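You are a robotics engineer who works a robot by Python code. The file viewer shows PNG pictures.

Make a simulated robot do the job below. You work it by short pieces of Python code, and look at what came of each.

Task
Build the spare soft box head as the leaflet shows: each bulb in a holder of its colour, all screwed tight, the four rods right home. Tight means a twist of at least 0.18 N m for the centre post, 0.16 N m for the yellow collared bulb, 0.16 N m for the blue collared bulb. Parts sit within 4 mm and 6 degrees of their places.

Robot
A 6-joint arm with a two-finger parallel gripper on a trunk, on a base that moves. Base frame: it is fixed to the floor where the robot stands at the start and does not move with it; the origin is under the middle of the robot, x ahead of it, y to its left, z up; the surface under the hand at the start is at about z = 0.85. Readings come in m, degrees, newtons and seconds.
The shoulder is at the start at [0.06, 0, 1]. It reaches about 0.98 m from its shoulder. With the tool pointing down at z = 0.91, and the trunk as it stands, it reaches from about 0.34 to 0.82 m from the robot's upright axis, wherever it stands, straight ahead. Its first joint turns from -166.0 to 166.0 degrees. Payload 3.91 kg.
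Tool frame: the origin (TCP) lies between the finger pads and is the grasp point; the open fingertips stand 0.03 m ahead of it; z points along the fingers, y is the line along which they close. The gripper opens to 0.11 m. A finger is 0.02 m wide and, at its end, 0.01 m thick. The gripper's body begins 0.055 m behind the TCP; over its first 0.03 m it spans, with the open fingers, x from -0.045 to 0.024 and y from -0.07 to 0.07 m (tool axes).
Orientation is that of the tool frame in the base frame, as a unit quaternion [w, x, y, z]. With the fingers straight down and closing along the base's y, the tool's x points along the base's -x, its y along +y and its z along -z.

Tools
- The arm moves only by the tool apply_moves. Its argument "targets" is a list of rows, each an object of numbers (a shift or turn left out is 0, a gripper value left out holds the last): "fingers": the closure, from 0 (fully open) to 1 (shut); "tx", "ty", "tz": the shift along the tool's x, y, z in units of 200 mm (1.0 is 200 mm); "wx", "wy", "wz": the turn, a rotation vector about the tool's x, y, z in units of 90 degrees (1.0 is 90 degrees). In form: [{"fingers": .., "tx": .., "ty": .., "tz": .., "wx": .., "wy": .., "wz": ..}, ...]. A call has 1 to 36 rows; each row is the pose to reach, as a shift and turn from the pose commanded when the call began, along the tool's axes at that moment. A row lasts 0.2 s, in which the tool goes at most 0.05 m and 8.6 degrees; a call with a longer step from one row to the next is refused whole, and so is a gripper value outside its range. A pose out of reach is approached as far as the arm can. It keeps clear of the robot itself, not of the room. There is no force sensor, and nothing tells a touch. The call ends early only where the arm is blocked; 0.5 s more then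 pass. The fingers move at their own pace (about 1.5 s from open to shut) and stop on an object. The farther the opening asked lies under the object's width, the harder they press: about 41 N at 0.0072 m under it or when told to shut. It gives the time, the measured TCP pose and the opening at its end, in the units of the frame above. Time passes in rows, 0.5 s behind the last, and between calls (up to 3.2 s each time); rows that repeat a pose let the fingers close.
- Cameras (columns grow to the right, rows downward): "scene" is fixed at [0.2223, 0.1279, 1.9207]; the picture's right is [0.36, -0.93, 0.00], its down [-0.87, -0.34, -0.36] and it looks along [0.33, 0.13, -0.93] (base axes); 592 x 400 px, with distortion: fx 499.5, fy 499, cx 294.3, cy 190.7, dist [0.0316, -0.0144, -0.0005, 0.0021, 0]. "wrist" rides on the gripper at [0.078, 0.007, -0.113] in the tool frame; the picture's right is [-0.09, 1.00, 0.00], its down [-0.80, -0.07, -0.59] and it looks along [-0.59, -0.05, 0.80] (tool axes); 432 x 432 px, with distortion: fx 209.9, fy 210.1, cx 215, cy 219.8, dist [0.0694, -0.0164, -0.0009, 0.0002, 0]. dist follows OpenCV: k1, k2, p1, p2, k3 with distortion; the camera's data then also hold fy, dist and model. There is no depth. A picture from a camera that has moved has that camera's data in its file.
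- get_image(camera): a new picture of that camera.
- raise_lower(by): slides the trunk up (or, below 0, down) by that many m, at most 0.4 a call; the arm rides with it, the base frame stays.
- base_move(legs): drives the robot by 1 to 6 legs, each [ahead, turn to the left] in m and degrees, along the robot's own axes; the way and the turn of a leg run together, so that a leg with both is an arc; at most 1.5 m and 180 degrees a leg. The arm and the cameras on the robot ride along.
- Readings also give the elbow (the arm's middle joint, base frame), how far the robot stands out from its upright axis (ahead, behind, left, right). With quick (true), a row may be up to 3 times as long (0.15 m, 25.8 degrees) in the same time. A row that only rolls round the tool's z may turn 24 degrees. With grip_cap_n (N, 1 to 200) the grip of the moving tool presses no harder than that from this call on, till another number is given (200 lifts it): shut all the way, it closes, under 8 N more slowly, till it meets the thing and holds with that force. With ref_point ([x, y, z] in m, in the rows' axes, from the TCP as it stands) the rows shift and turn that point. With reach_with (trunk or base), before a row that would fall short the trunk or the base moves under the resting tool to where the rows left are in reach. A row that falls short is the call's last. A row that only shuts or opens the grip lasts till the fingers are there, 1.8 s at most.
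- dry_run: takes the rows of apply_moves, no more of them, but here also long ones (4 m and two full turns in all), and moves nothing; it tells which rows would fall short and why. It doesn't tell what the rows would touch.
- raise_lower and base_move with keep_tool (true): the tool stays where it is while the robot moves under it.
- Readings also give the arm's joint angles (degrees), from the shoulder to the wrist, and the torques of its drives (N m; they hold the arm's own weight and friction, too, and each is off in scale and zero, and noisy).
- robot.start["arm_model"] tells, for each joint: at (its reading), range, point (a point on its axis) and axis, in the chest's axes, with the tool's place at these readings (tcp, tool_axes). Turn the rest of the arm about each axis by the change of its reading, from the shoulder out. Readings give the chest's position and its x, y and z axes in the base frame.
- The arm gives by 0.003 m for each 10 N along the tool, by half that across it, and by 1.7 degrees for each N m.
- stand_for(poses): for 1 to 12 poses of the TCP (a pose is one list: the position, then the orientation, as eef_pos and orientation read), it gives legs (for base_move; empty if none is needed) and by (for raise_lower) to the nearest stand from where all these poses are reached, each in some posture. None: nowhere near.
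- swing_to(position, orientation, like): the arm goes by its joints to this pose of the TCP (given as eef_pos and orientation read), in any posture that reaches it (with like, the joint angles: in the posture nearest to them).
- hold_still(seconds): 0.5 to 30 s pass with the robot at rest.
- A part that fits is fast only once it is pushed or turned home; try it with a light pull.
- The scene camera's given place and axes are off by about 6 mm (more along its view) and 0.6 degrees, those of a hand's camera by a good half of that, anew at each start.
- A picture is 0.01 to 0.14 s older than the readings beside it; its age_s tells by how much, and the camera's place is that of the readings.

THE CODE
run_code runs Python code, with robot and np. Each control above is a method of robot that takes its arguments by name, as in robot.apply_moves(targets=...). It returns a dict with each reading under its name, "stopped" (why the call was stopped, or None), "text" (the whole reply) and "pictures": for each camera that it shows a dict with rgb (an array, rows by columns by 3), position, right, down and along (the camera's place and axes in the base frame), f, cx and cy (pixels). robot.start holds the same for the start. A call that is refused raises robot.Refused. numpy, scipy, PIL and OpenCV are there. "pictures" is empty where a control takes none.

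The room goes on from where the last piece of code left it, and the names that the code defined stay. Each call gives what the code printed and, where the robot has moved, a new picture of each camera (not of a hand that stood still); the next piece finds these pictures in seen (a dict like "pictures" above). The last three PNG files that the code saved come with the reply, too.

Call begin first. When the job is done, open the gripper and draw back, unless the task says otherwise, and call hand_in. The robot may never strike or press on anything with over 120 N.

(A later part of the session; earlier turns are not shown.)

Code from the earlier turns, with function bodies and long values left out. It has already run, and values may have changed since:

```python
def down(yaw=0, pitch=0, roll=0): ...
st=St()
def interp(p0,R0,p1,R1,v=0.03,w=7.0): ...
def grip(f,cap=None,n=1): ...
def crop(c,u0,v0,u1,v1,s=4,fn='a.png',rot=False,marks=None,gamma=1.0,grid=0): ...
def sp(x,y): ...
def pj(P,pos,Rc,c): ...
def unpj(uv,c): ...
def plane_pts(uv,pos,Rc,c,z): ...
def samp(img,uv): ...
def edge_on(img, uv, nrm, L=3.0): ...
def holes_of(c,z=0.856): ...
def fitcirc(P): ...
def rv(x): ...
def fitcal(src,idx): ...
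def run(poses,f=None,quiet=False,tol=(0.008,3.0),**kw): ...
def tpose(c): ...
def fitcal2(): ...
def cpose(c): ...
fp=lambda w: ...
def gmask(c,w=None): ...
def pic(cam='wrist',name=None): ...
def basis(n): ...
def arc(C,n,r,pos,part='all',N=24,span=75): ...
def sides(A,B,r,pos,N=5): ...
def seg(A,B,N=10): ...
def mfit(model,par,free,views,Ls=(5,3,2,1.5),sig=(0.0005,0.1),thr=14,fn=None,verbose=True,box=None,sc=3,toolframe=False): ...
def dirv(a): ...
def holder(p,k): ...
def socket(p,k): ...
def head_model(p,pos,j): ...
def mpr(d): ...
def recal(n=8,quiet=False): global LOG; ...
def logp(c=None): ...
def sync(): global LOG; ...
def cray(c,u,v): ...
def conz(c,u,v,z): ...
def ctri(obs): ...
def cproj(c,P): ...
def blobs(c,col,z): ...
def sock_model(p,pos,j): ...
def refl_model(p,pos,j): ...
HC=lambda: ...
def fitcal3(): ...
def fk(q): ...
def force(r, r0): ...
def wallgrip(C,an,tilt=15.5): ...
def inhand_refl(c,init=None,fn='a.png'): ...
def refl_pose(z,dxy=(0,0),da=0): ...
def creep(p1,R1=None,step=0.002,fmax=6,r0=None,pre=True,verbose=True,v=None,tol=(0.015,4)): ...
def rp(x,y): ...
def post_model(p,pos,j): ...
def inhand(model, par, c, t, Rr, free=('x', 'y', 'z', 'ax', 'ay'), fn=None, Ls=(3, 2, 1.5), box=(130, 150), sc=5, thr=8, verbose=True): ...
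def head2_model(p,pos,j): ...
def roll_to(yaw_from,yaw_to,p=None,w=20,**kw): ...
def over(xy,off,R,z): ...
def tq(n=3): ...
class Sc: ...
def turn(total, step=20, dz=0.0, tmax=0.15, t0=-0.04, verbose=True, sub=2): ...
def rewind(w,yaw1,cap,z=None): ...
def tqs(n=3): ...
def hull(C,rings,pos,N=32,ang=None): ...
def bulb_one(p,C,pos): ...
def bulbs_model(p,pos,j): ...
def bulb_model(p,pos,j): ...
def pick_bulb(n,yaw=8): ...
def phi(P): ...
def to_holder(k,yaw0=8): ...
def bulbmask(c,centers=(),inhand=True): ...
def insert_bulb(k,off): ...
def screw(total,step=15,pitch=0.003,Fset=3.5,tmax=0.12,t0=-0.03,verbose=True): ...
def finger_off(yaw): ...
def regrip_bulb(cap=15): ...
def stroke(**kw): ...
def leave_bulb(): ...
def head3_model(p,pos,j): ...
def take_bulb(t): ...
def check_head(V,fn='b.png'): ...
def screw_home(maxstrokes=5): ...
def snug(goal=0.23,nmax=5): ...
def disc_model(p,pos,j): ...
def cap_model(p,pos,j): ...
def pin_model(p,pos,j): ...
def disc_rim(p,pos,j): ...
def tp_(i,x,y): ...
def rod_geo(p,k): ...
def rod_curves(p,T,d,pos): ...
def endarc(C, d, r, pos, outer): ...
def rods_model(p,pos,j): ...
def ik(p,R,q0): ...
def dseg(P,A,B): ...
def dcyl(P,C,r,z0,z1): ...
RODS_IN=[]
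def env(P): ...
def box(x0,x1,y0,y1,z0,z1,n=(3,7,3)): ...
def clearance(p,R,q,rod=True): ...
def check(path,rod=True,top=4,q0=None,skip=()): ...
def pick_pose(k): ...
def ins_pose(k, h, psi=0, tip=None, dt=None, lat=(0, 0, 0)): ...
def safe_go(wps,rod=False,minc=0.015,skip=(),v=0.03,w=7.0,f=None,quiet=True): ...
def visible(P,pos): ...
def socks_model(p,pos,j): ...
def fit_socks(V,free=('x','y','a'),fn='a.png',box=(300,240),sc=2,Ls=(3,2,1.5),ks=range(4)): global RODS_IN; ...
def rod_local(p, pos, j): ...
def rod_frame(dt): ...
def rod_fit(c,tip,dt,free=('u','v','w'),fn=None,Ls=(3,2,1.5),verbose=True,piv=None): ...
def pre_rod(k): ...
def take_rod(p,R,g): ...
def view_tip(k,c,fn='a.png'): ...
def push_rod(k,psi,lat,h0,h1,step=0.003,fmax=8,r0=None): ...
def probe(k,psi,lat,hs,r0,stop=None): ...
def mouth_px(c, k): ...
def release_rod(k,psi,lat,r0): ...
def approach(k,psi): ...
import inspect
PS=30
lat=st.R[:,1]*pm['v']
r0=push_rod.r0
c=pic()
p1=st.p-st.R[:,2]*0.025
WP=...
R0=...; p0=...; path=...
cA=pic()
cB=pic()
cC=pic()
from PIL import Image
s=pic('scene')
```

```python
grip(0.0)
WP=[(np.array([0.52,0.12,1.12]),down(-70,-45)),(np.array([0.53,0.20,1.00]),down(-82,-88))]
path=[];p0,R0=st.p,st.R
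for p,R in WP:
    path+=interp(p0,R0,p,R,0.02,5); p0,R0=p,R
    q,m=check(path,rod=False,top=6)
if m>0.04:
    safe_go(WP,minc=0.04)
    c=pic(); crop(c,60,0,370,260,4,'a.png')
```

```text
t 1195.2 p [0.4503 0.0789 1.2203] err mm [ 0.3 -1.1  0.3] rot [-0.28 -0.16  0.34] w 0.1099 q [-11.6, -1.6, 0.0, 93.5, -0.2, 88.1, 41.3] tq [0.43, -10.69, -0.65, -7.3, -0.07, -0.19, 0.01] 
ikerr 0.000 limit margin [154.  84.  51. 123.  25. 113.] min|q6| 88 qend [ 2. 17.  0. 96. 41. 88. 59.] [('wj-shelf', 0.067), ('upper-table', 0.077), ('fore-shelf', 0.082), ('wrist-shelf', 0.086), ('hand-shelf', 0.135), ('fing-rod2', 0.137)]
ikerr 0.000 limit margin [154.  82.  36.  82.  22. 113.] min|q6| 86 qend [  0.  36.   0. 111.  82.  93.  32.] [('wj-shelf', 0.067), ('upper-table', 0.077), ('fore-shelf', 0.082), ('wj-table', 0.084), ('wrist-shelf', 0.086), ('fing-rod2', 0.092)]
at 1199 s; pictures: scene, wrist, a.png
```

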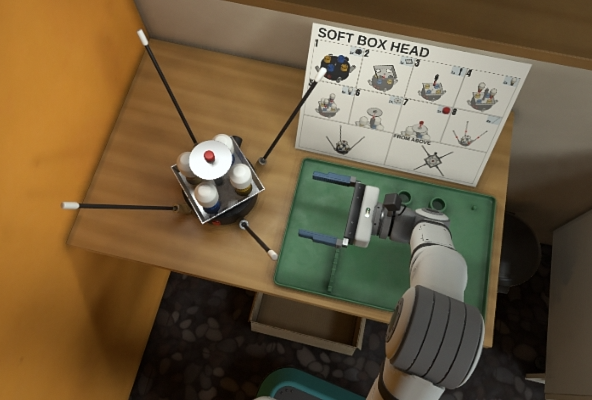

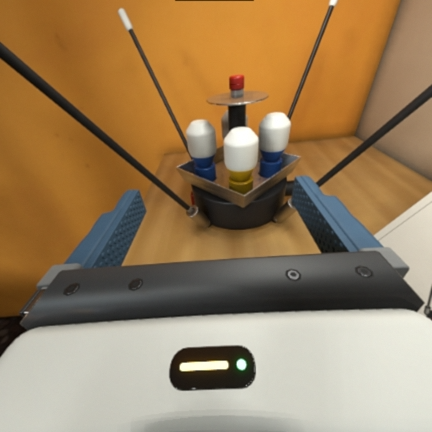

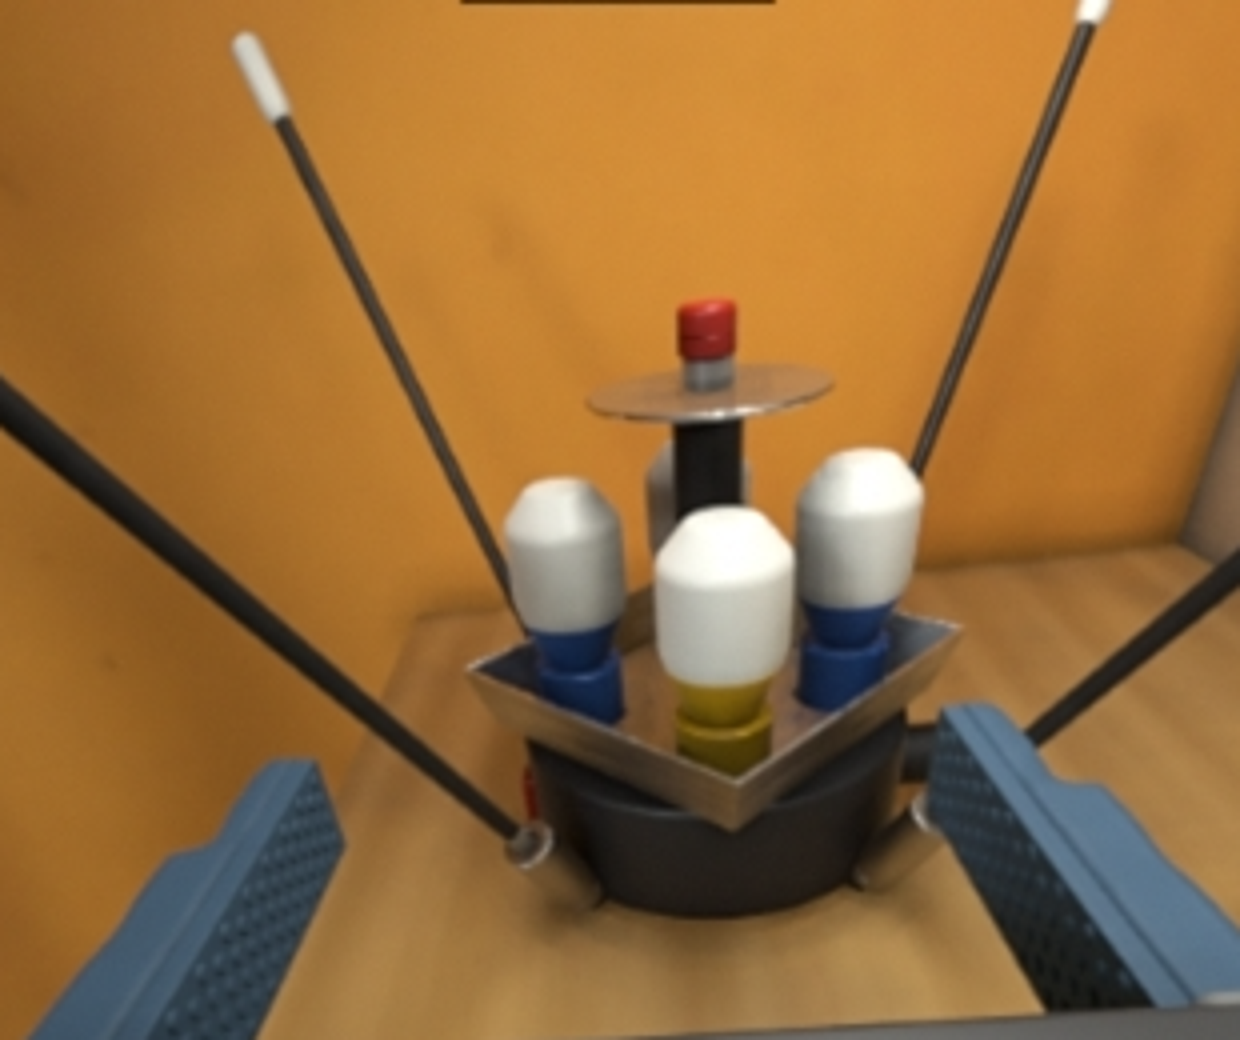

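```python
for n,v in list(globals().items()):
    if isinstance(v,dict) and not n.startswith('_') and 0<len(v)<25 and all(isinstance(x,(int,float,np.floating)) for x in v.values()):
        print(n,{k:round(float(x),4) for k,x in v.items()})
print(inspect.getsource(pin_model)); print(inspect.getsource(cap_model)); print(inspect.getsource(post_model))
C=HC()
for z in (1.025,1.028,1.036,1.051):
    P=np.array([C[0],C[1]-0.009,z]); print(z,(np.array(cproj(c,P)).ravel()-np.array([60,0])+0.5)*4)
```

```text
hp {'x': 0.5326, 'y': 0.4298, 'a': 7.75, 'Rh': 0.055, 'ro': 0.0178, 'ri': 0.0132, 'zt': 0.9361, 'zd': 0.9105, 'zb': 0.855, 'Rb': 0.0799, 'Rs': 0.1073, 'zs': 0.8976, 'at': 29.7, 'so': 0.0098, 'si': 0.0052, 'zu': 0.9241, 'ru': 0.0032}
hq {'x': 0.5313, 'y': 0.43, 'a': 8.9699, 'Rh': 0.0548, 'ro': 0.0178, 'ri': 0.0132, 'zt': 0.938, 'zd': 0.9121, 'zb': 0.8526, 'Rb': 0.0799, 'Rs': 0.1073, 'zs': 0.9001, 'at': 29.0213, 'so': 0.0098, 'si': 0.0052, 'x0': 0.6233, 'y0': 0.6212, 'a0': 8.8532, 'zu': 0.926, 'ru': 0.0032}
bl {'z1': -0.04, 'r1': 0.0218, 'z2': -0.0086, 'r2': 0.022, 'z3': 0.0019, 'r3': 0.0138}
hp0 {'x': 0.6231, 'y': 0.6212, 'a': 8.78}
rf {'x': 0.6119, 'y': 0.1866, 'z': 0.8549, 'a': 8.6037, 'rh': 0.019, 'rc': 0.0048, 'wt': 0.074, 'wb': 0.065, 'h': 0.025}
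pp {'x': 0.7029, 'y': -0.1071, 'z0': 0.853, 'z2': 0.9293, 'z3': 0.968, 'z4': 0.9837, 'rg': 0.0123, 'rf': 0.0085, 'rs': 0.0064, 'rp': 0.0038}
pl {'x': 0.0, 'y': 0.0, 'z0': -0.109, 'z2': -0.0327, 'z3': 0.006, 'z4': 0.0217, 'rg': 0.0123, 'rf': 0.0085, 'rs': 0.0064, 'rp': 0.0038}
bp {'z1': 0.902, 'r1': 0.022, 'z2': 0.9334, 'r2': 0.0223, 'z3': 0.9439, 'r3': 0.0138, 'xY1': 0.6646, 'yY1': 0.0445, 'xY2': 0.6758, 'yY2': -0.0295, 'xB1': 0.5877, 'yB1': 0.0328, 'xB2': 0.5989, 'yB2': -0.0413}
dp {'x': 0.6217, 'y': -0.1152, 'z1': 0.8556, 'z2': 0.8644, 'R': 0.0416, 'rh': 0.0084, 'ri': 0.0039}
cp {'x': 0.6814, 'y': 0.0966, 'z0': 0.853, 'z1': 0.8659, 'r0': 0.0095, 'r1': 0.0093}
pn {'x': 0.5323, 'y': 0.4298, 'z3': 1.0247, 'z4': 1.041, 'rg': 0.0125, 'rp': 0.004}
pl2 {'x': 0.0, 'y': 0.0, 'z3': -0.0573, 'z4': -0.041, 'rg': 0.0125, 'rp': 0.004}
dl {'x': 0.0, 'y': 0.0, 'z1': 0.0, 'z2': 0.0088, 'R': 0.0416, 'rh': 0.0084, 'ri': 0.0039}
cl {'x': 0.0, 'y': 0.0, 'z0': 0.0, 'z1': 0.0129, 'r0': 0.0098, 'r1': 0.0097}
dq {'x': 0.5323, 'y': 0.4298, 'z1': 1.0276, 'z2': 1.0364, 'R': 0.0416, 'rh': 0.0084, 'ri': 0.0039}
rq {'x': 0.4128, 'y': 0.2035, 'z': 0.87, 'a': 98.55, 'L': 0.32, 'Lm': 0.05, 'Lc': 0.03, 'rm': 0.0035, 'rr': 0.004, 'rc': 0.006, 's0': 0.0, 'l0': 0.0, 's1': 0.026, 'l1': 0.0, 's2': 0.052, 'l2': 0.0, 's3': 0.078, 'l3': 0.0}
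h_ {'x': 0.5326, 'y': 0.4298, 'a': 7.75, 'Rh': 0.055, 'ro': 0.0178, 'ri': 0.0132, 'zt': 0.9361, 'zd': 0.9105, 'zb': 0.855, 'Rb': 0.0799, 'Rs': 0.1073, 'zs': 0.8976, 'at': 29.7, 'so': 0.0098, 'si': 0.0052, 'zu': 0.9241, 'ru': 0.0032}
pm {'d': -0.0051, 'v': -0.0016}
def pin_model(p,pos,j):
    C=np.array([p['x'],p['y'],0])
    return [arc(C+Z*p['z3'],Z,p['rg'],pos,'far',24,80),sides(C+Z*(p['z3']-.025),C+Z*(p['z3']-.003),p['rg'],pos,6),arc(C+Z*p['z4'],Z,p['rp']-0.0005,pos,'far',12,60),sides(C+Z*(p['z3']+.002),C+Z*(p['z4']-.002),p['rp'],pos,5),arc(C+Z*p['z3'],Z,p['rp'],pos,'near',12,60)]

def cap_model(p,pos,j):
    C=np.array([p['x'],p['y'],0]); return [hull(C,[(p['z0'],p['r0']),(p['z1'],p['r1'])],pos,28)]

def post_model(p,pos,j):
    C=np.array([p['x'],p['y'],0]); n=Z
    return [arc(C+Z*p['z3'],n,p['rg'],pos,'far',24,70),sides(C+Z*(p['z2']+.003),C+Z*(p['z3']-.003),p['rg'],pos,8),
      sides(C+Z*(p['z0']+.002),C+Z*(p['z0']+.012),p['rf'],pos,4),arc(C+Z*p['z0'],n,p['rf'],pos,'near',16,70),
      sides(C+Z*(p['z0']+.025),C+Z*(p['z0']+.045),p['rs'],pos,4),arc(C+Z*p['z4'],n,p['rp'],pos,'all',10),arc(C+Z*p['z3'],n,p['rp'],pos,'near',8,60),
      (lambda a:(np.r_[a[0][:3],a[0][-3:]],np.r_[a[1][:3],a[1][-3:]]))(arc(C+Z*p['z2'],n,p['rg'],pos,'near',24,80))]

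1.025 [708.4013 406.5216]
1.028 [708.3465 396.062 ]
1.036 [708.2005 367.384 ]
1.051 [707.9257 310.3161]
at 1199 s; pictures: none, as the robot has not moved
```

```python
safe_go([(np.array([0.52,0.08,1.10]),down(-70,-45)),(np.array([0.45,-0.03,1.12]),down(-15,0))],minc=0.04)
r=robot.hold_still(seconds=2); print(r['eef_pos'],r['grip_width'])
```

```text
[0.4518, -0.0306, 1.1194] 0.1099
at 1205 s; pictures: scene, wrist
```

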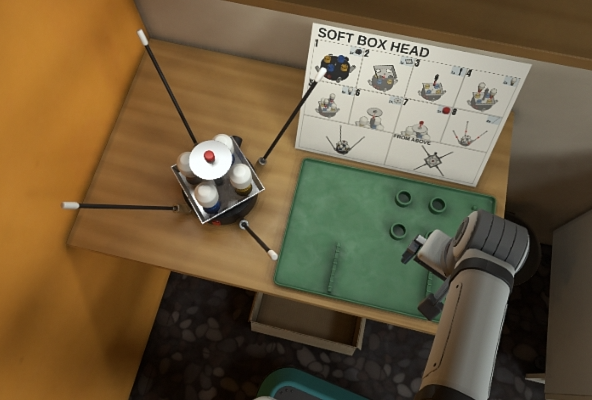

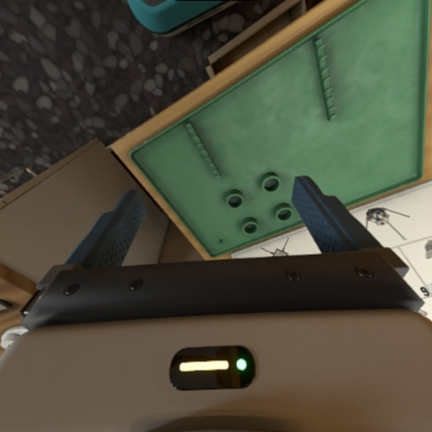

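Request:
hand_in()

```text
Handed in.
```

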